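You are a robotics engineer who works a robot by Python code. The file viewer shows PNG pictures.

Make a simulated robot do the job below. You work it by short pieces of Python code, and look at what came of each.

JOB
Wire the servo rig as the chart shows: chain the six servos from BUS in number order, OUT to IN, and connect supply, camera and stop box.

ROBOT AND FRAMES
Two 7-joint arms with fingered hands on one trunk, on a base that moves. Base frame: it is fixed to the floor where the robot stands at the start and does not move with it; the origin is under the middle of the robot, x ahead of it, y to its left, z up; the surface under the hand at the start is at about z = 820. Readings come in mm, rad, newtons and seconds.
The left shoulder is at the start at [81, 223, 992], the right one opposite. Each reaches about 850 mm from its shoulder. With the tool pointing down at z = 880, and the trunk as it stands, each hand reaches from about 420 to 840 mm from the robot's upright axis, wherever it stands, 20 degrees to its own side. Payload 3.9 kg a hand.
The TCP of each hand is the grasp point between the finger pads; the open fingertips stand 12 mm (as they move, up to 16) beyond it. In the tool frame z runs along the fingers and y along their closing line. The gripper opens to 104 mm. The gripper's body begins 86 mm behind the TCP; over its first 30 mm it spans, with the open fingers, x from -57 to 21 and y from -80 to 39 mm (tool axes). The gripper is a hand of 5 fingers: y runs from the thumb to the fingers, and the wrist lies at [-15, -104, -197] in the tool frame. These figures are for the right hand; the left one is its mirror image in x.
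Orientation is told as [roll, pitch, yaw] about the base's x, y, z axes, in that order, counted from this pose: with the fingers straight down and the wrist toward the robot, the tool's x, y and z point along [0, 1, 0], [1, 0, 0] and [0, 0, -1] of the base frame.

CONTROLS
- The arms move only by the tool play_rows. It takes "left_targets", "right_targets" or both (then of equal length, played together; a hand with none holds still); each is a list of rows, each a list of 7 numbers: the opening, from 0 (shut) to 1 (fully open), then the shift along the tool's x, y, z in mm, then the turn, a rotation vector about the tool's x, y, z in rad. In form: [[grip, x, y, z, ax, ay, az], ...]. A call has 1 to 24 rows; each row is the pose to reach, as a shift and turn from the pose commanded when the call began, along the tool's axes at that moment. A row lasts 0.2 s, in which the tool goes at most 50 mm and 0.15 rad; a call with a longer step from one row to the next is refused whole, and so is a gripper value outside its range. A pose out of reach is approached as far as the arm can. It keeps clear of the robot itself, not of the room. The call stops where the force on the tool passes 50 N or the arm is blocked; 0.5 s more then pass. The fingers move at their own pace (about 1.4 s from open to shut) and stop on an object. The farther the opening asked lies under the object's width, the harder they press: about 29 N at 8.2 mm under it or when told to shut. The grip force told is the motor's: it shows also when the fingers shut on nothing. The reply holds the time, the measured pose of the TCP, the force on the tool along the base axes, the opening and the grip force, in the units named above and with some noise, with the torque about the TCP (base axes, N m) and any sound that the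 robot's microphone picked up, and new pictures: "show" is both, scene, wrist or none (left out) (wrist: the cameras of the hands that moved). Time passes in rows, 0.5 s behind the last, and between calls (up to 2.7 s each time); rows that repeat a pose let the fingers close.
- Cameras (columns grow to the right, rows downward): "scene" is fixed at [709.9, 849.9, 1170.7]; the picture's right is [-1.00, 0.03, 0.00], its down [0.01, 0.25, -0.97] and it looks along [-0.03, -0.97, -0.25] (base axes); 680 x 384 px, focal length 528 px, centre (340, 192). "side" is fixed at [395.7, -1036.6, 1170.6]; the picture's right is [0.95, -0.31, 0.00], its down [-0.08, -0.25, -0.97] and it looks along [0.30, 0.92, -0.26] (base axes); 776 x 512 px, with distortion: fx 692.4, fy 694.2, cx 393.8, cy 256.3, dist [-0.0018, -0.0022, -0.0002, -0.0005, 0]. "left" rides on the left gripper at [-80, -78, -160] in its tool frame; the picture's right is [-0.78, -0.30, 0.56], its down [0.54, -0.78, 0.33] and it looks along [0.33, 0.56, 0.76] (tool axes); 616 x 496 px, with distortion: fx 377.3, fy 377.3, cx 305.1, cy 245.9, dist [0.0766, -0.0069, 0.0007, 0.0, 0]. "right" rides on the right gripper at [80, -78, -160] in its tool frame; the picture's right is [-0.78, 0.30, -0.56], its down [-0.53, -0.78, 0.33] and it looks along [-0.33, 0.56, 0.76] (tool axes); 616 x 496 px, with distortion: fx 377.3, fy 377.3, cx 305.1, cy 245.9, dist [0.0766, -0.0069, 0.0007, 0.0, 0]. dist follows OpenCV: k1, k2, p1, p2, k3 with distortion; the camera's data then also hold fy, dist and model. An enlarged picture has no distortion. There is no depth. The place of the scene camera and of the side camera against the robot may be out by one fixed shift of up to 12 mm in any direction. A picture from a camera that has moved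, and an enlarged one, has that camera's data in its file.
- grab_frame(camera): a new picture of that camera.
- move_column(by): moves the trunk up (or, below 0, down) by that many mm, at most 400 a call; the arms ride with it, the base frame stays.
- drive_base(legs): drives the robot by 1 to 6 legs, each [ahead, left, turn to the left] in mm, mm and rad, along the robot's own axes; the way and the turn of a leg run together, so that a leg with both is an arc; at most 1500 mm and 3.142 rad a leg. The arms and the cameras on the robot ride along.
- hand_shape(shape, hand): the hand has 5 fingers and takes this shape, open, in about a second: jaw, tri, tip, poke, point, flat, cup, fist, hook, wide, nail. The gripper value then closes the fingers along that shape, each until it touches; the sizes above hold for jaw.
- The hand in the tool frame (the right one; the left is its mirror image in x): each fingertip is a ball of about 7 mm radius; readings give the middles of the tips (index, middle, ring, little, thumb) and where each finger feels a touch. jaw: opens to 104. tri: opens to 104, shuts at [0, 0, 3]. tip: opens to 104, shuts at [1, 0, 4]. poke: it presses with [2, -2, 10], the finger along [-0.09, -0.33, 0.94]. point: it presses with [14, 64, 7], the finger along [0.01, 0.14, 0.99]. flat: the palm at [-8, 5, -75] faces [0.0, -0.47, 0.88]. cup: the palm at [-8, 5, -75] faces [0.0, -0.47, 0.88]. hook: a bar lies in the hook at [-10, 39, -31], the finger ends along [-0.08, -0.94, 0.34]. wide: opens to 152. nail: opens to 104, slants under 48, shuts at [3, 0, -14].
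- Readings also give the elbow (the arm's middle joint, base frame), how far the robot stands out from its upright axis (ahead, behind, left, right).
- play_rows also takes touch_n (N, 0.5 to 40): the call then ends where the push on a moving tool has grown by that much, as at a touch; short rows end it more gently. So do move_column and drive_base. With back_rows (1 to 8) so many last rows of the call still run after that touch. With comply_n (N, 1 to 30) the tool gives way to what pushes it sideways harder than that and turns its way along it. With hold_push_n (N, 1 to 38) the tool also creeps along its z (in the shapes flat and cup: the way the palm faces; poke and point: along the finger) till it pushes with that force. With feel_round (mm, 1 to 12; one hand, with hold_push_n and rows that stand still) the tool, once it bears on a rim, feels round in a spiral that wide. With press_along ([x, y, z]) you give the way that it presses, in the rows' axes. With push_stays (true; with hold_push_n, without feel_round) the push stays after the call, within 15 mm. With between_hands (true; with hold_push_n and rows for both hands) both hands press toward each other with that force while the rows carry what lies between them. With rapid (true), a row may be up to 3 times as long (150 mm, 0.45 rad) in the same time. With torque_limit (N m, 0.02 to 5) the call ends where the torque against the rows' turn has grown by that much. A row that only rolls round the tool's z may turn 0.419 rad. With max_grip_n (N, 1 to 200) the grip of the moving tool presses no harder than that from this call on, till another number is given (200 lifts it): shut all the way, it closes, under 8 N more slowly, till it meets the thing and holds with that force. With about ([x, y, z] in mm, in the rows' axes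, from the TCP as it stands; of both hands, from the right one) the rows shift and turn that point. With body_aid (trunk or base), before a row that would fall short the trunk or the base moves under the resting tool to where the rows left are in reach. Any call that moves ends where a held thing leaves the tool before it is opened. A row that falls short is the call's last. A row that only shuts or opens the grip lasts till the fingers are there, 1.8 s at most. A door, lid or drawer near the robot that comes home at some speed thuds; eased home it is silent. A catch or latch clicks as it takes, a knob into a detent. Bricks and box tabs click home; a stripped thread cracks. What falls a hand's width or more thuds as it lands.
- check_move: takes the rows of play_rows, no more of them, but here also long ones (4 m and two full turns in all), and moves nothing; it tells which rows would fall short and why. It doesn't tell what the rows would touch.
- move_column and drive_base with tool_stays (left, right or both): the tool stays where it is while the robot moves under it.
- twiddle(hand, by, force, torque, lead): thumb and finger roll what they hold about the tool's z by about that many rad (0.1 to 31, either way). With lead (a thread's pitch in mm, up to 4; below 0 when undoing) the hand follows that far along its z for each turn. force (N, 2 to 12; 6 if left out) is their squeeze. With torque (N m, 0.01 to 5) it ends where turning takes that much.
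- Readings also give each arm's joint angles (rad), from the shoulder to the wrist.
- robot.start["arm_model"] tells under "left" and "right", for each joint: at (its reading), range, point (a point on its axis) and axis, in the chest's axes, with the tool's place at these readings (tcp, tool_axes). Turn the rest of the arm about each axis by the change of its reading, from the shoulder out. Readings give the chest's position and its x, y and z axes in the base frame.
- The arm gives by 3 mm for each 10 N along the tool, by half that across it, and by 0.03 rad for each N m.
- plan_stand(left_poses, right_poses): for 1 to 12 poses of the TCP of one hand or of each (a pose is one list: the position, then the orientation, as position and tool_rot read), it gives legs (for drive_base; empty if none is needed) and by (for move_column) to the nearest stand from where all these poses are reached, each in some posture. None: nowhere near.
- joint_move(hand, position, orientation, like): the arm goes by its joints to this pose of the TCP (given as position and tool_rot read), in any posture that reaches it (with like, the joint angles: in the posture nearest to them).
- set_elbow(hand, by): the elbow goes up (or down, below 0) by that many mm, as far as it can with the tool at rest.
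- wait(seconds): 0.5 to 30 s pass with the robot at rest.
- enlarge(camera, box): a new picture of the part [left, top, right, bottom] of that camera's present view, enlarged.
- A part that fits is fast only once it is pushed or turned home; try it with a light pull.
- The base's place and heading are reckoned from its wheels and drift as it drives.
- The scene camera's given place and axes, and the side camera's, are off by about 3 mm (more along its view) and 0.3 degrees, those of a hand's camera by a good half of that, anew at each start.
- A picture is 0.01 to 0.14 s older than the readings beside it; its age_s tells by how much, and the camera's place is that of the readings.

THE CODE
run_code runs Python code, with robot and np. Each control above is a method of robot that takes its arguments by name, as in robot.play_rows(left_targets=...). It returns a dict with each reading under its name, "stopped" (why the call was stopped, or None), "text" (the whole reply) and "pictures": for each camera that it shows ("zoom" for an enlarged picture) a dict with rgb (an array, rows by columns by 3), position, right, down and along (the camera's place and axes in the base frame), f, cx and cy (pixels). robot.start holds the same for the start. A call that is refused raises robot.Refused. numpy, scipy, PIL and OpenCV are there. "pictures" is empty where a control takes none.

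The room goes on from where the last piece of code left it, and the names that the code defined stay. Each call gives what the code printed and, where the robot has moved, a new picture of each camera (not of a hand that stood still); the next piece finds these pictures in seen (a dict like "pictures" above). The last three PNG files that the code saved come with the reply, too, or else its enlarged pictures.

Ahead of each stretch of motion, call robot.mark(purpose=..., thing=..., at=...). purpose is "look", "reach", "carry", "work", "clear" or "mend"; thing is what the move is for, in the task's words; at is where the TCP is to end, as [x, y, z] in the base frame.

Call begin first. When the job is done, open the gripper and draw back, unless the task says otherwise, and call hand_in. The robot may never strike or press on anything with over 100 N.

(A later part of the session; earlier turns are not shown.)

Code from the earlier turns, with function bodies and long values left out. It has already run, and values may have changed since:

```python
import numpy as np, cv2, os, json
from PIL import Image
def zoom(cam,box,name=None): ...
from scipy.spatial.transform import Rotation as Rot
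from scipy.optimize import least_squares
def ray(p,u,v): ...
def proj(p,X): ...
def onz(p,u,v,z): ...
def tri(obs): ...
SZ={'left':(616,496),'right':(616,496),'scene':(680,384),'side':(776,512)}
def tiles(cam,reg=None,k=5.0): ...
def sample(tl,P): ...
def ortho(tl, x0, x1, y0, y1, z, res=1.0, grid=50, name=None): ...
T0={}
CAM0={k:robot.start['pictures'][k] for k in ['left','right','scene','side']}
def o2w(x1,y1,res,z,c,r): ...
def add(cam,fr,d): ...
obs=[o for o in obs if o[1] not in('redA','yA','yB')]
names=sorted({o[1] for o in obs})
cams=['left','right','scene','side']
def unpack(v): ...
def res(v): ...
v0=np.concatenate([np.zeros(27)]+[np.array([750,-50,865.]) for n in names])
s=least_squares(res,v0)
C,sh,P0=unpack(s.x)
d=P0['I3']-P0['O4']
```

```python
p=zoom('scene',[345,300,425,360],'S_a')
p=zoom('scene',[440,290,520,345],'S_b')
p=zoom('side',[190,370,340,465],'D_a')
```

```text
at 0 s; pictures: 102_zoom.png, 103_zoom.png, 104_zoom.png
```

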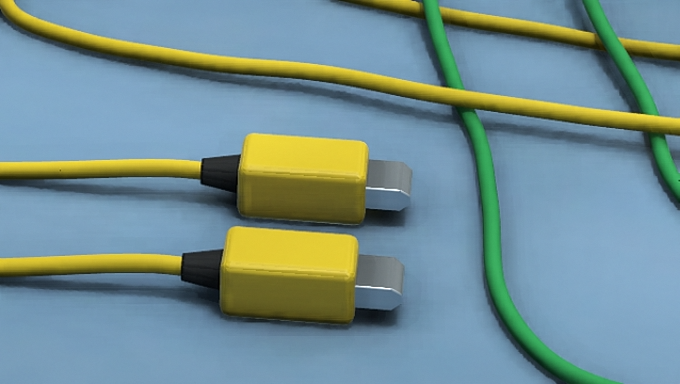

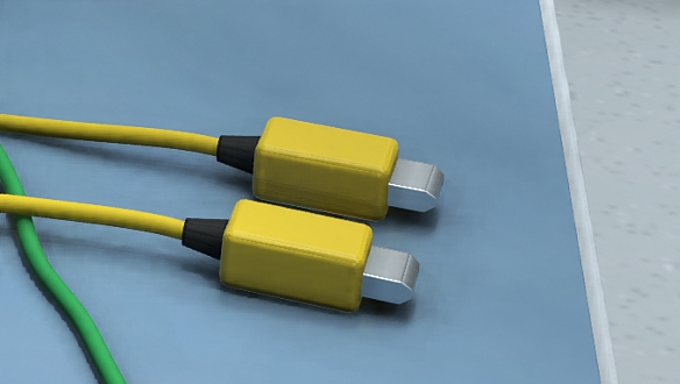

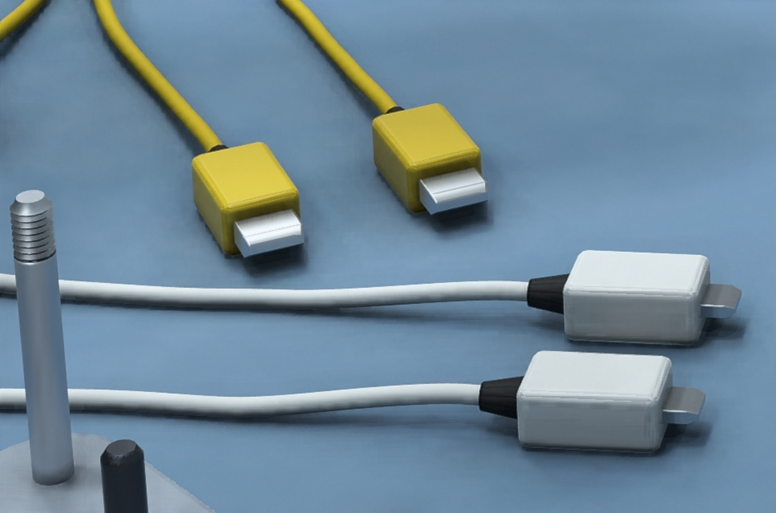

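```python
p=zoom('right',[45,385,147,485],'R_d')
p=zoom('side',[410,360,620,420],'D_b')
p=zoom('left',[400,160,480,225],'L_d')
```

```text
at 0 s; pictures: 105_zoom.png, 106_zoom.png, 107_zoom.png
```

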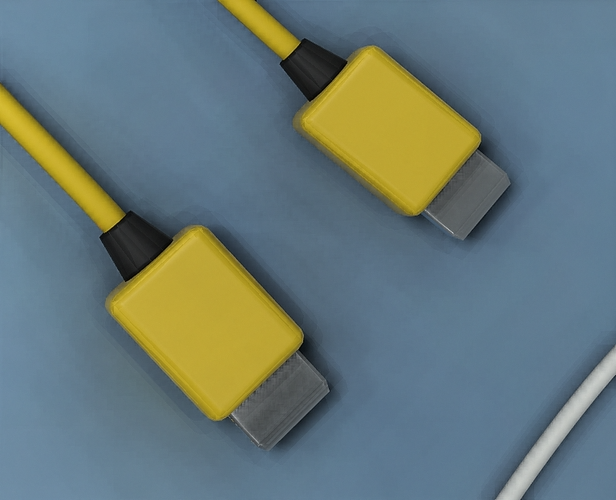

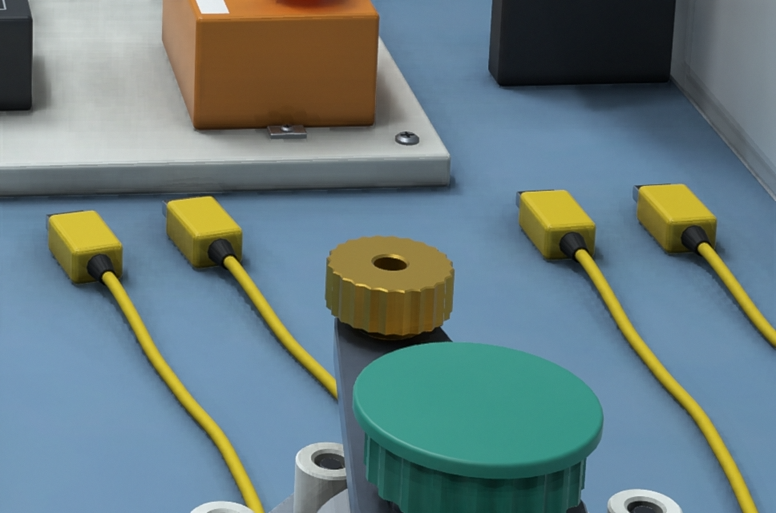

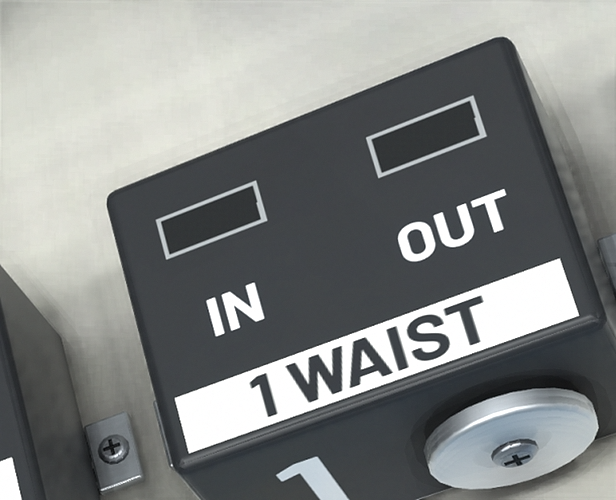

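```python
def crop(tl,P,half=15,res=0.06,yaw=0):
    s=np.arange(half,-half,-res);V,U=np.meshgrid(s,s)
    c,sn=np.cos(yaw),np.sin(yaw)
    G=np.stack([P[0]+U*c-V*sn,P[1]+U*sn+V*c,np.full_like(U,P[2])],-1)
    return sample(tl,G)
YAW=np.radians(-15.1)
def zat(cam,P,k=6):
    W,H=SZ[cam];u,v=proj(CAM0[cam],P);w,h=W/k/2,H/k/2
    u=np.clip(u,w,W-w);v=np.clip(v,h,H-h)
    return zoom(cam,[int(u-w),int(v-h),int(u+w),int(v+h)])
ims=[]
for cam,n in [('left','BUS'),('left','I3'),('left','O5'),('left','VID'),('right','I2'),('right','O4'),('right','I6'),('right','CAM')]:
    ims.append(crop([zat(cam,P0[n])],P0[n],12,0.07,YAW))
Image.fromarray(np.vstack([np.hstack(ims[:4]),np.hstack(ims[4:])])).save('a.png')
ims=[]
for cam,P in [('side',[347,-305,827]),('side',[390,-320,827]),('side',[455,-372,827]),('side',[490,-365,827]),('scene',[628,235,827]),('scene',[490,200,827]),('scene',[840,-400,827]),('left',[628,235,827])]:
    p=zat(cam,P);u,v=proj(p,P).astype(int);im=p['rgb'][max(0,v-70):v+70,max(0,u-70):u+70]
    ims.append(cv2.resize(im,(350,350),interpolation=cv2.INTER_CUBIC))
Image.fromarray(np.vstack([np.hstack(ims[:4]),np.hstack(ims[4:])])).save('b.png')
```

```text
at 0 s; pictures: a.png, b.png
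```

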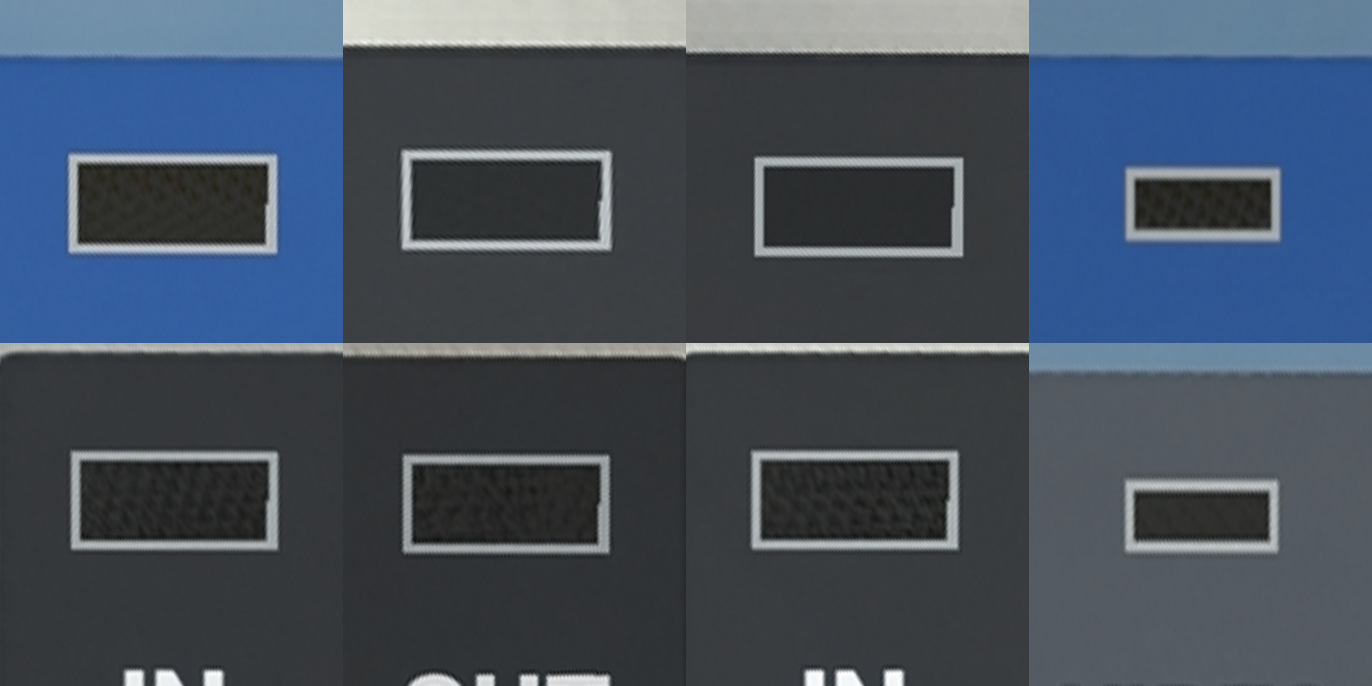

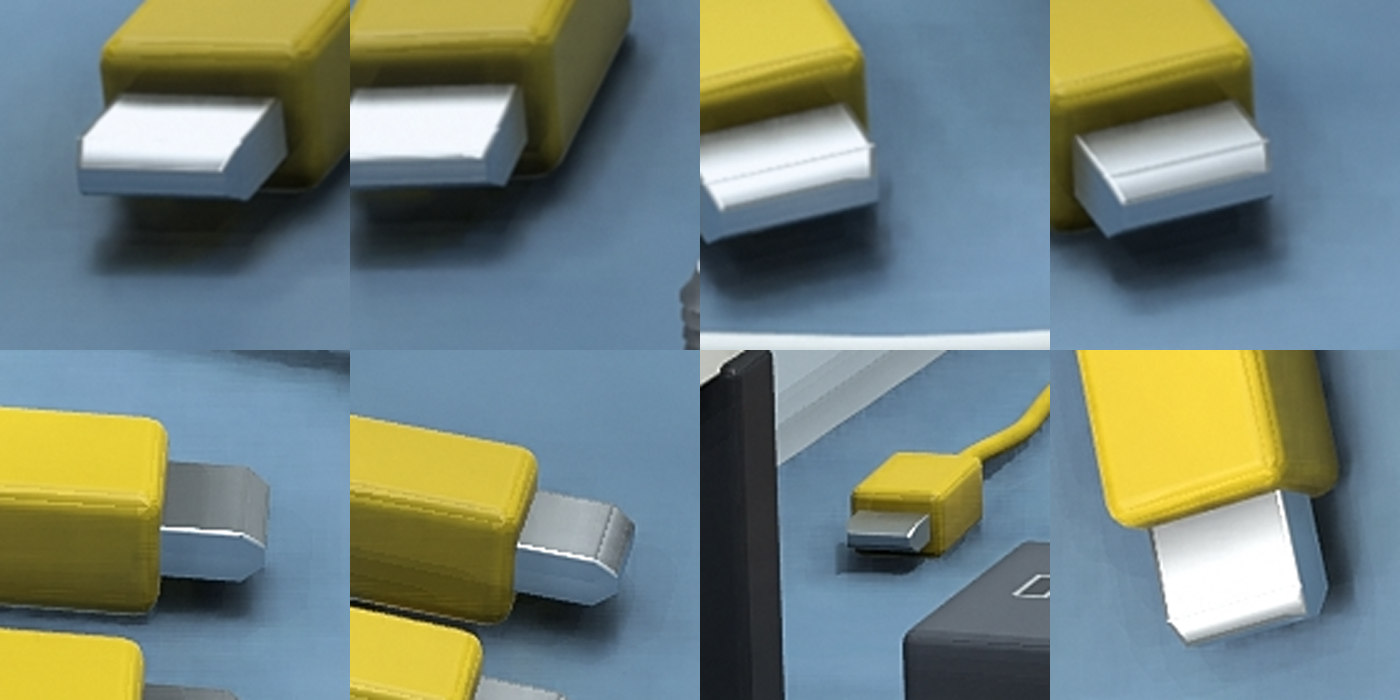

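```python
# corrected camera models for the start pictures
def corr(p,cam):
    t,w=C[cam];q=dict(p);Rw=Rot.from_rotvec(w)
    q['position']=np.array(p['position'])+t+(sh if cam in('scene','side') else 0)
    for k in('right','down','along'): q[k]=Rw.apply(p[k])
    return q
TC={c:[corr(p,c) for p in T0[c]] for c in T0}
ims=[]
for cam,P,yaw in [('right',[358,-290,833],-115),('right',[392,-298,833],-106),('left',[642,234,833],171),('left',[568,100,833],-90),('right',[500,-205,833],-120),('right',[515,-416,833],-22)]:
    im=crop([corr(zat(cam,P),cam)],P,25,0.11,np.radians(yaw)).copy()
    n=im.shape[0]
    for k in range(-25,26,5):
        c=int(round(n/2+k/0.11-0.3));cv2.line(im,(c,0),(c,8),(255,0,255),1);cv2.line(im,(0,c),(8,c),(255,0,255),1)
    ims.append(im)
Image.fromarray(np.vstack([np.hstack(ims[:3]),np.hstack(ims[3:])])).save('a.png')
```

```text
at 0 s; pictures: a.png
```

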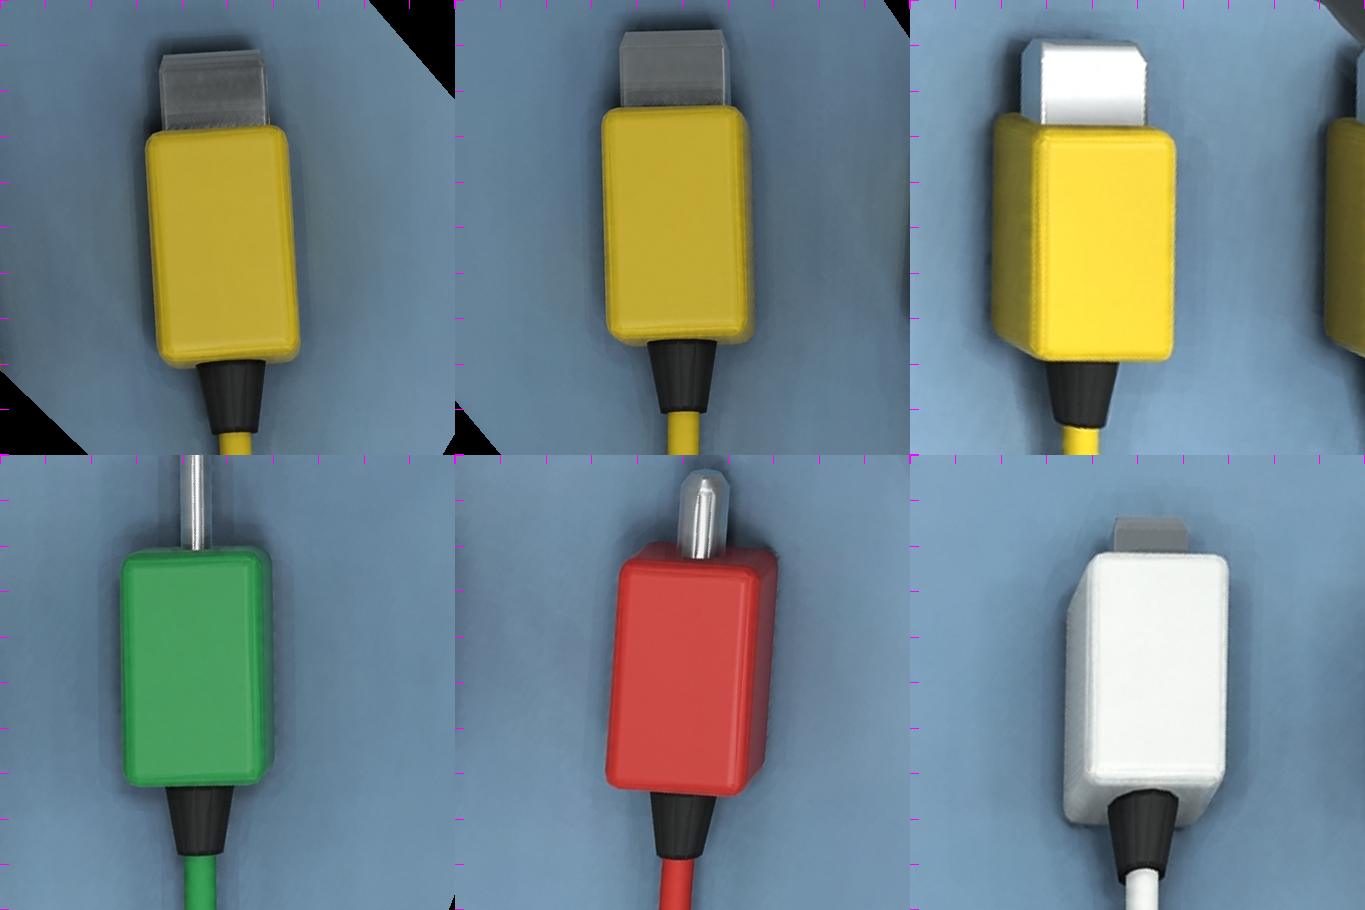

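```python
robot.mark(purpose='reach',thing='plug of the supply cable',at=[537,-226,828])
r=robot.hand_shape(shape='tip',hand='left');print(r['text'])
zoom('scene',[340,20,520,150]);zoom('side',[190,0,350,140]);
```

```text
t: 0.9
left_position: [592.4, 121.9, 1074.8]
left_tool_rot: [0.001, 0.002, 0.003]
left_force: [-0.8, -0.1, 0.3]
left_ft_torque: [0.0, 0.0, 0.01]
left_gripper_width: 103.2
left_grip_force: 0.0
left_shape: tip
left_fingertips: [[-2.0, 58.0, 2.1], [9.3, -3.8, -41.9], [25.4, -8.3, -50.2], [36.5, -7.3, -55.8], [-0.3, -58.6, 1.8]]
left_joint angles: [2.032, 0.396, -0.925, 1.443, 1.08, -1.943, 0.822]
left_elbow: [381.0, 334.2, 1068.4]
right_position: [446.1, -320.9, 1049.4]
right_tool_rot: [0.002, 0.002, 0.0]
right_force: [0.0, -0.3, 0.1]
right_ft_torque: [0.02, -0.01, 0.05]
right_gripper_width: 103.7
right_grip_force: 0.0
right_shape: jaw
right_fingertips: [[6.2, 57.5, 3.4], [-10.9, 57.9, 4.2], [-28.0, 58.5, 0.1], [-43.2, 56.6, -19.3], [1.0, -59.8, 2.3]]
right_joint angles: [1.887, 1.086, -0.668, 1.972, -1.679, 2.011, -2.398]
right_elbow: [243.5, -507.4, 1019.4]
trunk travel left (down, up): [-125.0, 266.0]
robot x, y, heading: [-1.3, 0.1, 0.003]
stands out: [659.0, 439.0, 414.0, 587.0]
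chest position: [45.3, -0.3, 1001.8]
chest axes: [[0.9679, 0.0003, -0.2512], [0.0, 1.0, 0.0011], [0.2512, -0.001, 0.9679]]
at 1 s; pictures: scene, side, 131_zoom.png, 132_zoom.png
```

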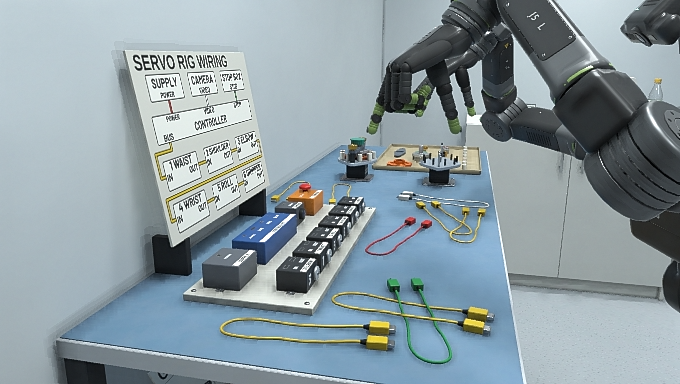

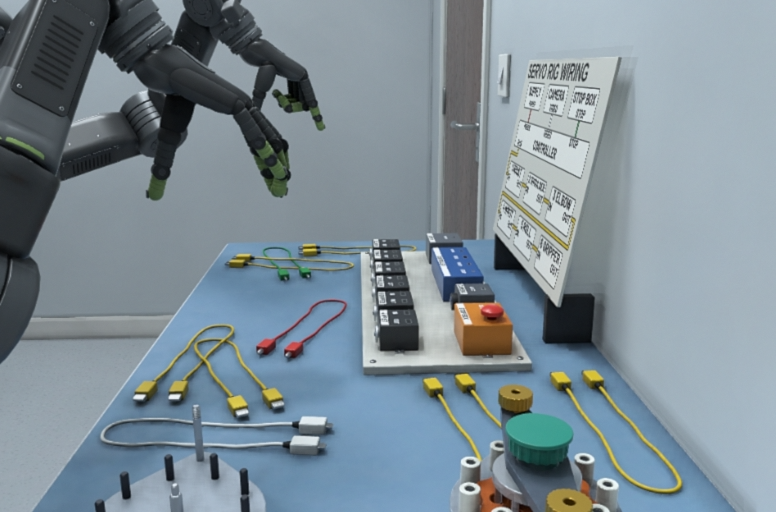

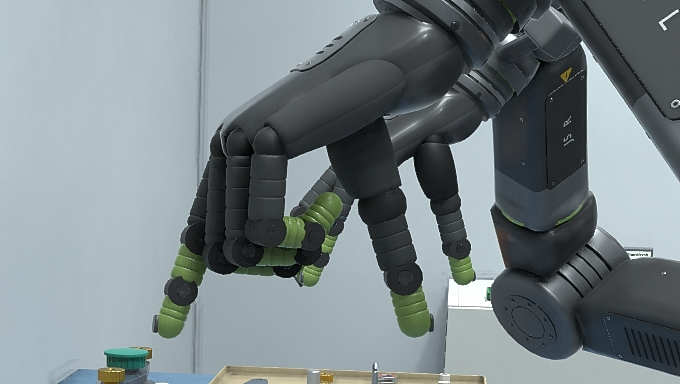

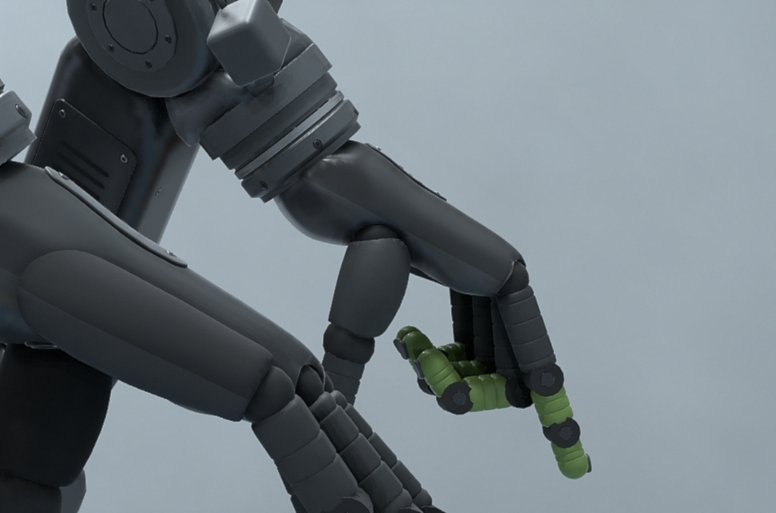

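```python
R0=np.array([[0,1,0],[1,0,0],[0,0,-1.]]).T   # columns: tool x,y,z
def rpy2R(rpy): return Rot.from_euler('xyz',rpy).as_matrix()@R0
def R2rpy(R): return Rot.from_matrix(R@R0.T).as_euler('xyz')
ST=dict(r)
def pose(h,s=None):
    s=s or ST;return np.array(s[h+'_position'],float),rpy2R(s[h+'_tool_rot'])
def planeview(tl,O,ex,ey,xr,yr,res=0.25,grid=10):
    xs=np.arange(xr[0],xr[1],res);ys=np.arange(yr[0],yr[1],res);X,Y=np.meshgrid(xs,ys)
    P=O+X[...,None]*ex+Y[...,None]*ey;im=sample(tl,P).copy();ov=im.copy()
    if grid:
        for x in np.arange(np.ceil(xr[0]/grid)*grid,xr[1],grid):
            c=int(round((x-xr[0])/res));cv2.line(ov,(c,0),(c,im.shape[0]),(255,0,255),1)
        for y in np.arange(np.ceil(yr[0]/grid)*grid,yr[1],grid):
            c=int(round((y-yr[0])/res));cv2.line(ov,(0,c),(im.shape[1],c),(255,0,255),1)
        im=cv2.addWeighted(ov,0.25,im,0.75,0)
        st=grid*(2 if grid/res<35 else 1)
        for x in np.arange(np.ceil(xr[0]/st)*st,xr[1],st): cv2.putText(im,'%d'%x,(int((x-xr[0])/res)+1,11),0,0.38,(255,255,0),1)
        for y in np.arange(np.ceil(yr[0]/st)*st,yr[1],st): cv2.putText(im,'%d'%y,(1,int((y-yr[0])/res)-1),0,0.38,(255,255,0),1)
    return im
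p,R=pose('left')
ts=[corr(q,'scene') for q in tiles('scene',[350,0,560,145],4)]
td=[corr(q,'side') for q in tiles('side',[170,0,345,140],5)]
Image.fromarray(planeview(ts,p,R[:,1],R[:,2],(-170,90),(-190,20))).save('a.png')
Image.fromarray(planeview(td,p,R[:,1],R[:,2],(-170,90),(-230,20))).save('b.png')
Image.fromarray(robot.grab_frame(camera='left')['pictures']['left']['rgb']).save('c.png')
```

```text
at 1 s; pictures: a.png, b.png, c.png
```

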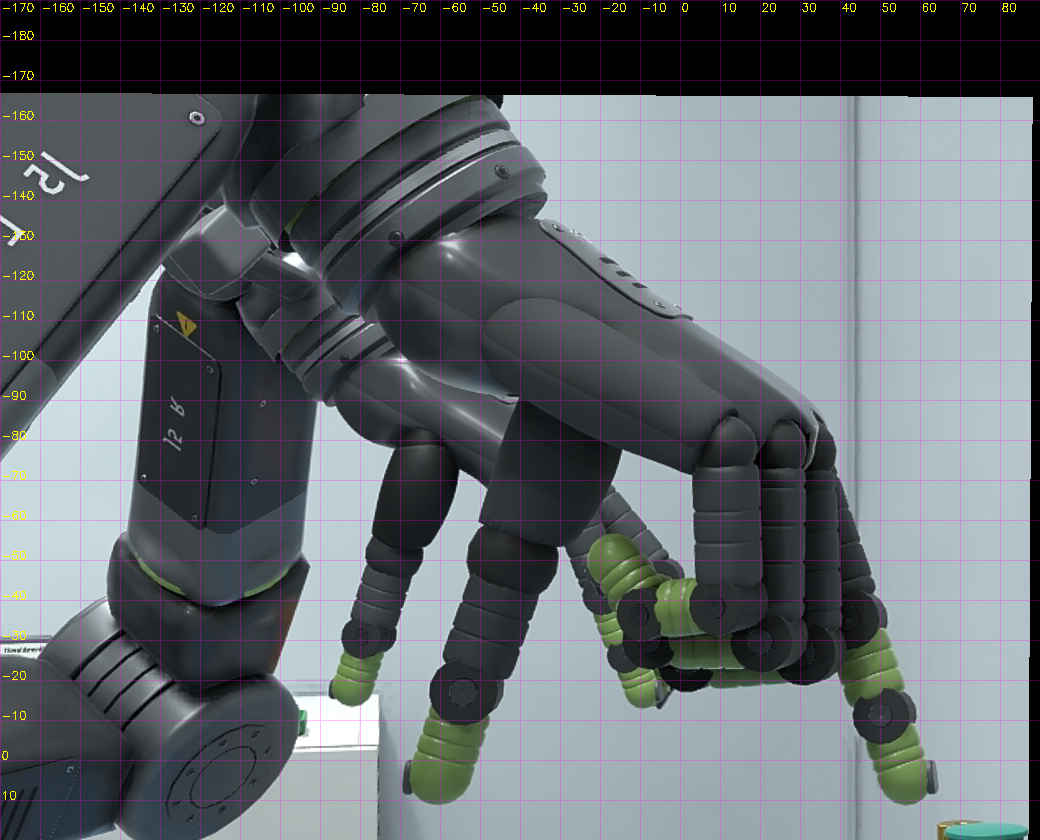

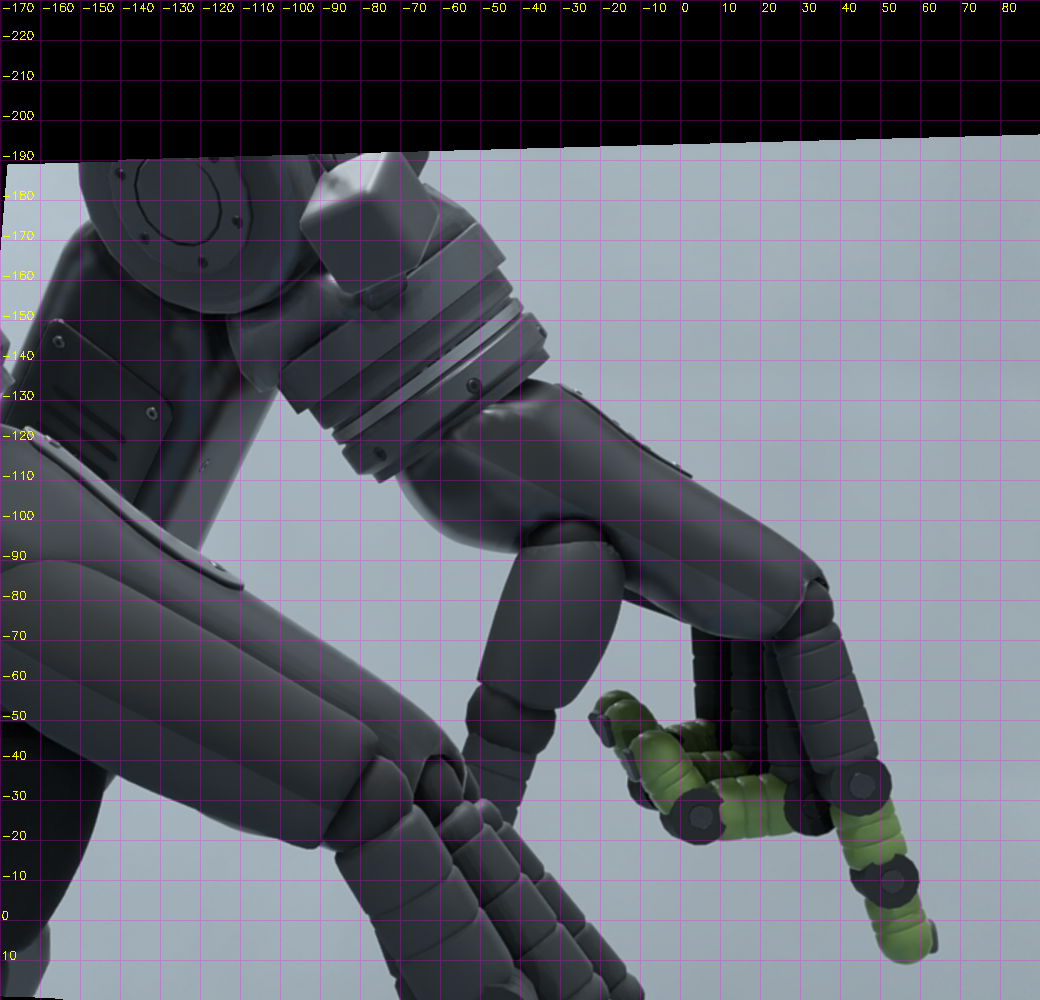

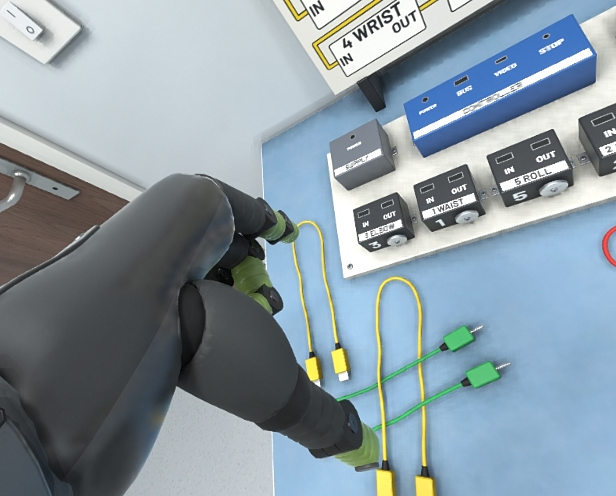

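```python
zoom('side',[0,200,300,512]);zoom('scene',[440,150,680,384]);zoom('scene',[30,280,330,384])
AM=robot.start['arm_model']
def fk(h,q,chest=None,full=False):
    m=AM[h];Rr=np.eye(3);t=np.zeros(3);pts=[];axs=[]
    for i in range(7):
        a=np.array(m['axis'][i]);a=a/np.linalg.norm(a);p0=np.array(m['point'][i])
        pts.append(Rr@p0+t);axs.append(Rr@a)
        Ri=Rot.from_rotvec(a*(q[i]-m['at'][i])).as_matrix()
        t=t+Rr@(p0-Ri@p0);Rr=Rr@Ri
    p=Rr@np.array(m['tcp'])+t;Rt=Rr@np.array(m['tool_axes']).T
    if chest is None: chest=chestof()
    cp,cR=chest
    if full: return cp+cR@p,cR@Rt,np.array(pts)@cR.T+cp,np.array(axs)@cR.T
    return cp+cR@p,cR@Rt
def chestof(s=None):
    s=s or ST;return np.array(s['chest position'],float),Rot.from_matrix(np.array(s['chest axes'],float).T).as_matrix()
for h in('left','right'):
    p,R,pts,axs=fk(h,ST[h+'_joint angles'],full=True);print(p,R2rpy(R),ST[h+'_position'],pts)
```

```text
[ 589.84  123.98 1076.59] [-0.  0.  0.] [592.4, 121.9, 1074.8] [[  81.5   154.31  992.57]
 [  81.47  223.81  992.55]
 [ 170.09  261.76 1011.48]
 [ 380.54  335.5  1068.61]
 [ 426.03  278.97 1135.76]
 [ 485.58  138.81 1273.92]
 [ 518.64  138.9  1230.03]]
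[ 444.08 -320.49 1053.18] [ 0. -0. -0.] [446.1, -320.9, 1049.4] [[  81.48 -152.79  992.56]
 [  81.51 -222.29  992.58]
 [ 127.12 -309.27  995.56]
 [ 243.69 -506.38 1018.86]
 [ 282.76 -461.25 1097.58]
 [ 339.35 -335.62 1250.19]
 [ 372.49 -335.54 1206.35]]
at 1 s; pictures: 143_zoom.png, 144_zoom.png, 145_zoom.png
```

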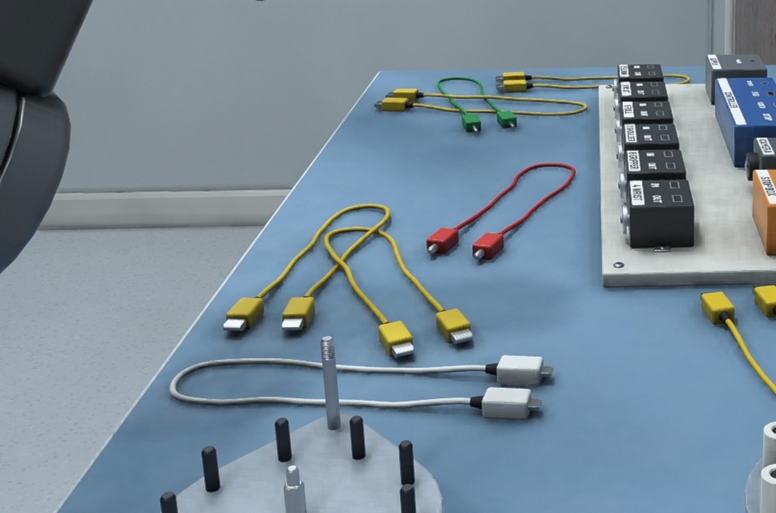

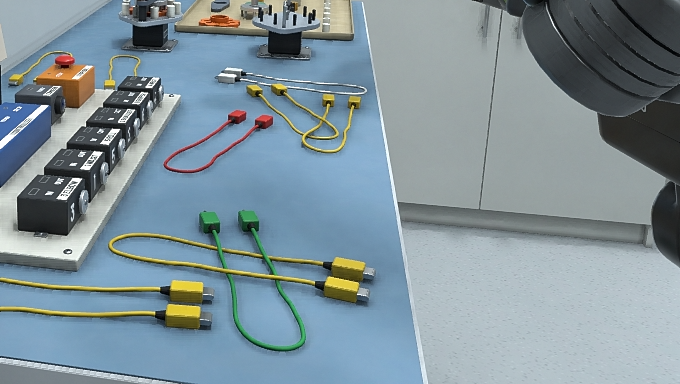

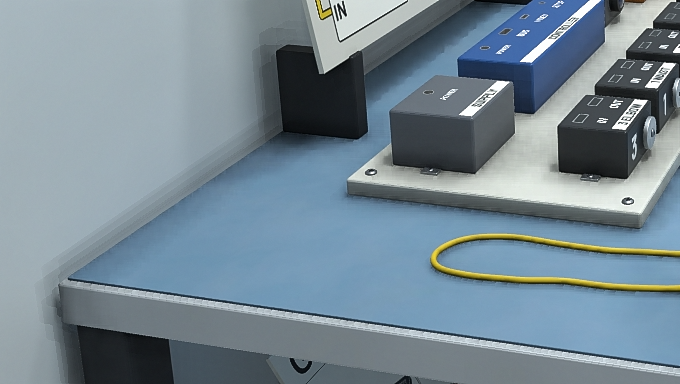

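```python
from scipy.spatial import ConvexHull
# plug frame: x=a (to the tip), y=w, z=n ; origin = body centre
def boxpts(L=26,W=16,H=13,r=1.8):
    dirs=np.array([[np.cos(a)*np.cos(b),np.sin(a)*np.cos(b),np.sin(b)] for a in np.linspace(0,np.pi/2,5) for b in np.linspace(0,np.pi/2,5)])
    out=[]
    for sx in(-1,1):
        for sy in(-1,1):
            for sz in(-1,1):
                s=np.array([sx,sy,sz]);out.append((np.array([L/2-r,W/2-r,H/2-r])+r*dirs)*s)
    return np.vstack(out)
def colmask(rgb,col):
    f=rgb.astype(np.float32)+1;r,g,b=f[...,0],f[...,1],f[...,2]
    if col=='yellow': return (np.minimum(r,g)-b)/(np.maximum(r,g)+15)-2.0*np.clip((g-r)/g-0.02,0,1)-2*np.clip((r-g)/r-0.25,0,1)-0.28
    if col=='red': return (r-np.maximum(g,b))/(r+15)-0.22
    if col=='green': return (g-np.maximum(r,b))/(g+15)-2*np.clip((r-b)/g-0.05,0,1)-0.13
    if col=='white': return np.minimum((r-0.84*b)/(b+10),(r-70)/200)
def hulldist(uv,pts):
    h=ConvexHull(uv);return (pts@h.equations[:,:2].T+h.equations[:,2]).max(1)
def contour(p,col,c,Rp,marg=4.0):
    m=cv2.GaussianBlur(colmask(p['rgb'],col),(0,0),0.8)
    uv=proj(p,c+boxpts()@Rp.T);sc=p['f']/((c-p['position'])@p['along'])
    mk=(m>0).astype(np.uint8);pts=[]
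    for ax in(0,1):
        a=m[:-1] if ax==0 else m[:,:-1];b=m[1:] if ax==0 else m[:,1:]
        ii,jj=np.nonzero(a*b<0);t=a[ii,jj]/(a[ii,jj]-b[ii,jj])
        pts.append(np.stack([jj+(t if ax==1 else 0),ii+(t if ax==0 else 0)],-1))
    pts=np.vstack(pts)+0.5
    if len(pts)==0: return pts,sc
    d=hulldist(uv,pts);return pts[np.abs(d)<marg*sc],sc
def flatR(yaw): return Rot.from_euler('z',yaw).as_matrix()
def fitflat(views,col,c0,yaw0,zfix=None,dims=False,H=13):
    x=np.array([c0[0],c0[1],c0[2],yaw0,26,16,H],float)
    for marg,fs in((5,1.5),(2.5,0.5),(1.2,0.2)):
        cs=[contour(p,col,x[:3],flatR(x[3]),marg) for p in views]
        def f(y):
            B=boxpts(*y[4:7]);r=[]
            for p,(pts,sc) in zip(views,cs):
                if len(pts): r.append(hulldist(proj(p,y[:3]+B@flatR(y[3]).T),pts)/sc)
            ex=[(y[4]-26),(y[5]-16),(y[6]-H)];r.append(np.array(ex)*(0.01 if dims else 300))
            return np.concatenate(r)
        free=[0,1,3]+([] if zfix else [2])+([4,5,6] if dims else [])
        def g(z):
            y=x.copy();y[free]=z;return f(y)
        s=least_squares(g,x[free],loss='cauchy',f_scale=fs,x_scale=[1 if i!=3 else 0.05 for i in free]);x[free]=s.x
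    return x,float(np.median(np.abs(s.fun)))
def best(tl,P):
    b=None
    for p in tl:
        u,v=proj(p,P);h,w=p['rgb'].shape[:2];m=min(u,w-u,v,h-v)
        if b is None or m>b[0]: b=(m,p)
    return b[1]
PL0={'A1':('yellow',642,234,171,['left','scene']),'A2':('yellow',648,270,171,['left','scene']),'B1':('yellow',497,198,152,['scene','side']),'B2':('yellow',512,234,152,['scene','side']),
'G1':('green',605,100,-89,['left','scene','side']),'G2':('green',568,99,-90,['left','scene','side']),'R1':('red',531,-227,-123,['right','scene','side']),'R2':('red',499,-206,-123,['right','scene','side']),
'C1':('yellow',487,-348,-80,['right','side','scene']),'C2':('yellow',450,-355,-80,['right','side','scene']),'D1':('yellow',391,-298,-106,['right','side','scene']),'D2':('yellow',357,-288,-112,['right','side','scene']),
'E1':('yellow',655,-378,90,['right','side']),'E2':('yellow',693,-379,90,['right','side']),'F1':('yellow',796,-409,80,['right','side']),'F2':('yellow',833,-416,80,['right','side']),'W1':('white',515,-417,-22,['right','side']),'W2':('white',501,-452,-22,['side'])}
def zat0(cam,P):  # reuse start tiles via a virtual picture
    c=corr(CAM0[cam],cam);q={k:c[k] for k in('position','right','down','along')};q['f']=c['f']*5;q['cx']=0;q['cy']=0
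    u,v=proj(q,P);q['cx']=200-u;q['cy']=200-v
    U,V=np.meshgrid(np.arange(400)+.0,np.arange(400)+.0)
    G=q['position']+500*(q['along']+((U-q['cx'])/q['f'])[...,None]*q['right']+((V-q['cy'])/q['f'])[...,None]*q['down'])
    q['rgb']=sample(TC[cam],G);return q
PL={}
for k,(col,x,y,yw,cs) in PL0.items():
    vs=[zat0(c,[x,y,827]) for c in cs]
    a,e=fitflat(vs,col,[x,y,827],np.radians(yw),dims=len(cs)>1)
    print(k,a[:3],round(np.degrees(a[3]),1),a[4:],round(e,2));PL[k]=a
```

```text
A1 [644.47 231.88 824.34] 170.2 [25.47 13.82 15.08] 0.03
A2 [650.74 268.   826.4 ] 170.2 [25.39 13.11 15.54] 0.06
B1 [504.75 197.17 825.53] 155.4 [25.39 17.05 11.07] 0.1
B2 [516.52 231.23 825.35] 155.5 [27.15 13.93 13.07] 0.18
G1 [609.44 101.55 825.76] -87.1 [25.53 15.49 11.33] 0.1
G2 [572.44  99.36 826.  ] -89.1 [25.54 15.29 11.51] 0.09
R1 [ 532.09 -226.37  825.86] -124.3 [25.54 15.48 11.84] 0.09
R2 [ 500.76 -205.24  826.19] -124.2 [25.62 15.61 11.31] 0.09
C1 [ 487.47 -349.76  825.61] -79.4 [25.56 15.28 11.62] 0.1
C2 [ 450.41 -356.07  825.88] -80.1 [25.46 15.   11.91] 0.11
D1 [ 392.84 -299.31  828.17] -104.7 [25.29 15.2  11.23] 0.04
D2 [ 359.16 -289.17  827.11] -111.6 [25.35 15.64 11.08] 0.03
E1 [ 659.28 -378.97  825.07] 87.4 [25.31 15.34 11.81] 0.06
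E2 [ 697.11 -380.74  825.04] 87.4 [25.41 15.25 11.75] 0.04
F1 [ 801.5  -409.8   824.63] 79.0 [25.45 15.13 12.1 ] 0.15
F2 [ 838.68 -417.42  824.57] 78.9 [25.47 15.2  12.16] 0.15
W1 [ 516.64 -420.19  825.31] -23.1 [26.55 15.71 10.94] 0.05
W2 [ 509.66 -408.19  799.13] -0.3 [26. 16. 13.] 0.49
at 1 s; pictures: none, as the robot has not moved
```

```python
_bp=boxpts
BODY=_bp(25.5,15.4,11.5,1.8)
Uu=np.array([np.cos(YAW),np.sin(YAW),0]);Vv=np.array([-np.sin(YAW),np.cos(YAW),0]);Zz=np.array([0,0,1.])
PL['W2']=np.array([501.8,-455.3,825.5,np.radians(-23),26,16,12])
def graspR(h,al,typ='N'):
    # tool axes in the plug frame (x=a,y=w,z=n)
    a,w,n=np.eye(3);z=-n*np.cos(al)+a*np.sin(al)
    y=w if (h=='left')==(typ=='N') else -w
    return np.stack([np.cross(y,z),y,z],1)
def insR(flip=False,yaw=0):
    n=Rot.from_euler('z',yaw).apply(Uu if flip else -Uu);a=-Zz;return np.stack([a,np.cross(n,a),n],1)
LIM={h:np.array(AM[h]['range']) for h in AM}
def ik(h,p,R,q0,chest=None,it=60,null=0.0):
    q=np.array(q0,float);lo,hi=LIM[h].T
    for k in range(it):
        pp,RR,pts,axs=fk(h,q,chest,True)
        e=np.concatenate([(p-pp)/300,Rot.from_matrix(R@RR.T).as_rotvec()])
        J=np.vstack([np.cross(axs,pp-pts).T/300,axs.T])
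        Ji=J.T@np.linalg.inv(J@J.T+1e-3*np.eye(6));dq=Ji@e
        if null:
            xn=(q-(lo+hi)/2)/((hi-lo)/2);dq+=-(np.eye(7)-np.linalg.pinv(J)@J)@(xn**5)*null*(k<it-10)
        m=np.abs(dq).max();dq*=min(1,0.4/max(m,1e-9));q=np.clip(q+dq,lo,hi)
        if not null and np.linalg.norm(e)<1e-4:break
    pp,RR=fk(h,q,chest);return q,np.linalg.norm(p-pp),np.linalg.norm(Rot.from_matrix(R@RR.T).as_rotvec())
def wrist(h,p,R): return p+R@np.array([15 if h=='left' else -15,-104,-197])
def moved(dx,dy,dth,dz=0):
    cp,cR=chestof();Rz=Rot.from_euler('z',dth).as_matrix();return Rz@cp+np.array([dx,dy,dz]),Rz@cR
def shoulder(h,ch): return ch[0]+ch[1]@np.array(AM[h]['point'][1])
AL=np.radians(36)
ch=chestof()
for h in('left','right'):
    print(h)
    for k in PL:
        for typ in 'N':
            R=flatR(PL[k][3])@graspR(h,AL,typ);p=PL[k][:3]
            w=wrist(h,p,R);print(' ',k,typ,'wrist',w.round(),'d',round(np.linalg.norm(w-shoulder(h,ch))),'flange',(R@np.array([0,.6,.8])).round(2))
    for k in ['SUP','POW','BUS','VID','STP','CAM','SBX','I3','I1','I5','I2','I6','O4']:
        R=insR()@graspR(h,AL);p=P0[k]+[0,0,20]
        w=wrist(h,p,R);print(' ',k,'wrist',w.round(),'d',round(np.linalg.norm(w-shoulder(h,ch))),'flange',(R@np.array([0,.6,.8])).round(2))
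```

```text
left
  A1 N wrist [788. 313. 975.] d 713 flange [-0.57 -0.51 -0.65]
  A2 N wrist [794. 349. 977.] d 724 flange [-0.57 -0.51 -0.65]
  B1 N wrist [664. 238. 976.] d 583 flange [-0.68 -0.35 -0.65]
  B2 N wrist [676. 273. 976.] d 597 flange [-0.68 -0.35 -0.65]
  G1 N wrist [499. 224. 976.] d 418 flange [ 0.62 -0.44 -0.65]
  G2 N wrist [466. 226. 977.] d 385 flange [ 0.61 -0.46 -0.65]
  R1 N wrist [518. -62. 976.] d 522 flange [ 0.23 -0.73 -0.65]
  R2 N wrist [487. -41. 977.] d 484 flange [ 0.23 -0.73 -0.65]
  C1 N wrist [ 362. -243.  976.] d 545 flange [ 0.68 -0.35 -0.65]
  C2 N wrist [ 326. -248.  976.] d 532 flange [ 0.67 -0.36 -0.65]
  D1 N wrist [ 325. -149.  979.] d 445 flange [ 0.46 -0.61 -0.65]
  D2 N wrist [ 309. -132.  978.] d 423 flange [ 0.39 -0.66 -0.65]
  E1 N wrist [ 757. -511.  976.] d 999 flange [-0.58  0.5  -0.65]
  E2 N wrist [ 795. -513.  976.] d 1026 flange [-0.58  0.5  -0.65]
  F1 N wrist [ 879. -555.  975.] d 1115 flange [-0.5   0.58 -0.65]
  F2 N wrist [ 916. -563.  975.] d 1147 flange [-0.5   0.58 -0.65]
  W1 N wrist [ 358. -466.  976.] d 743 flange [ 0.67  0.37 -0.65]
  W2 N wrist [ 343. -501.  976.] d 771 flange [ 0.67  0.37 -0.65]
  SUP wrist [ 760.  224. 1019.] d 679 flange [ 0.47 -0.75 -0.47]
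  POW wrist [ 735.  133. 1019.] d 661 flange [ 0.47 -0.75 -0.47]
  BUS wrist [ 725.   94. 1019.] d 657 flange [ 0.47 -0.75 -0.47]
  VID wrist [ 715.   56. 1019.] d 655 flange [ 0.47 -0.75 -0.47]
  STP wrist [ 704.   18. 1019.] d 656 flange [ 0.47 -0.75 -0.47]
  CAM wrist [ 682.  -64. 1019.] d 667 flange [ 0.47 -0.75 -0.47]
  SBX wrist [ 662. -139. 1019.] d 685 flange [ 0.47 -0.75 -0.47]
  I3 wrist [ 654.  258. 1013.] d 574 flange [ 0.47 -0.75 -0.47]
  I1 wrist [ 635.  185. 1013.] d 555 flange [ 0.47 -0.75 -0.47]
  I5 wrist [ 615.  112. 1013.] d 546 flange [ 0.47 -0.75 -0.47]
  I2 wrist [ 595.   39. 1013.] d 546 flange [ 0.47 -0.75 -0.47]
  I6 wrist [ 575.  -34. 1013.] d 558 flange [ 0.47 -0.75 -0.47]
  O4 wrist [ 548. -136. 1013.] d 589 flange [ 0.47 -0.75 -0.47]
right
  A1 N wrist [753. 108. 975.] d 748 flange [-0.36  0.67 -0.65]
  A2 N wrist [759. 144. 977.] d 770 flange [-0.36  0.67 -0.65]
  B1 N wrist [578.  49. 976.] d 566 flange [-0.18  0.74 -0.65]
  B2 N wrist [590.  84. 976.] d 594 flange [-0.18  0.74 -0.65]
  G1 N wrist [707. 235. 976.] d 775 flange [-0.58 -0.5  -0.65]
  G2 N wrist [674. 229. 977.] d 745 flange [-0.59 -0.48 -0.65]
  R1 N wrist [ 690. -179.  976.] d 610 flange [-0.76 -0.05 -0.65]
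  R2 N wrist [ 659. -158.  977.] d 581 flange [-0.76 -0.05 -0.65]
  C1 N wrist [ 566. -205.  976.] d 485 flange [-0.5  -0.57 -0.65]
  C2 N wrist [ 531. -212.  976.] d 450 flange [-0.51 -0.57 -0.65]
  D1 N wrist [ 526. -202.  979.] d 445 flange [-0.7  -0.3  -0.65]
  D2 N wrist [ 503. -208.  978.] d 422 flange [-0.73 -0.22 -0.65]
  E1 N wrist [ 550. -502.  976.] d 546 flange [ 0.62  0.44 -0.65]
  E2 N wrist [ 588. -504.  976.] d 579 flange [ 0.62  0.44 -0.65]
  F1 N wrist [ 675. -516.  975.] d 662 flange [ 0.68  0.35 -0.65]
  F2 N wrist [ 712. -523.  975.] d 699 flange [ 0.68  0.35 -0.65]
  W1 N wrist [ 440. -274.  976.] d 362 flange [ 0.2  -0.74 -0.65]
  W2 N wrist [ 425. -310.  976.] d 354 flange [ 0.2  -0.74 -0.65]
  SUP wrist [ 706.   24. 1019.] d 672 flange [ 0.78  0.41 -0.47]
  POW wrist [ 681.  -68. 1019.] d 620 flange [ 0.78  0.41 -0.47]
  BUS wrist [ 671. -106. 1019.] d 601 flange [ 0.78  0.41 -0.47]
  VID wrist [ 660. -145. 1019.] d 585 flange [ 0.78  0.41 -0.47]
  STP wrist [ 650. -183. 1019.] d 570 flange [ 0.78  0.41 -0.47]
  CAM wrist [ 628. -265. 1019.] d 549 flange [ 0.78  0.41 -0.47]
  SBX wrist [ 607. -340. 1019.] d 539 flange [ 0.78  0.41 -0.47]
  I3 wrist [ 600.   57. 1013.] d 590 flange [ 0.78  0.41 -0.47]
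  I1 wrist [ 580.  -16. 1013.] d 540 flange [ 0.78  0.41 -0.47]
  I5 wrist [ 561.  -89. 1013.] d 498 flange [ 0.78  0.41 -0.47]
  I2 wrist [ 541. -162. 1013.] d 464 flange [ 0.78  0.41 -0.47]
  I6 wrist [ 521. -235. 1013.] d 440 flange [ 0.78  0.41 -0.47]
  O4 wrist [ 494. -337. 1013.] d 428 flange [ 0.78  0.41 -0.47]
at 1 s; pictures: none, as the robot has not moved
```

```python
zoom('side',[150,315,250,385]);zoom('scene',[425,195,495,250]);zoom('scene',[380,290,460,335]);
```

```text
at 1 s; pictures: 146_zoom.png, 147_zoom.png, 148_zoom.png
```

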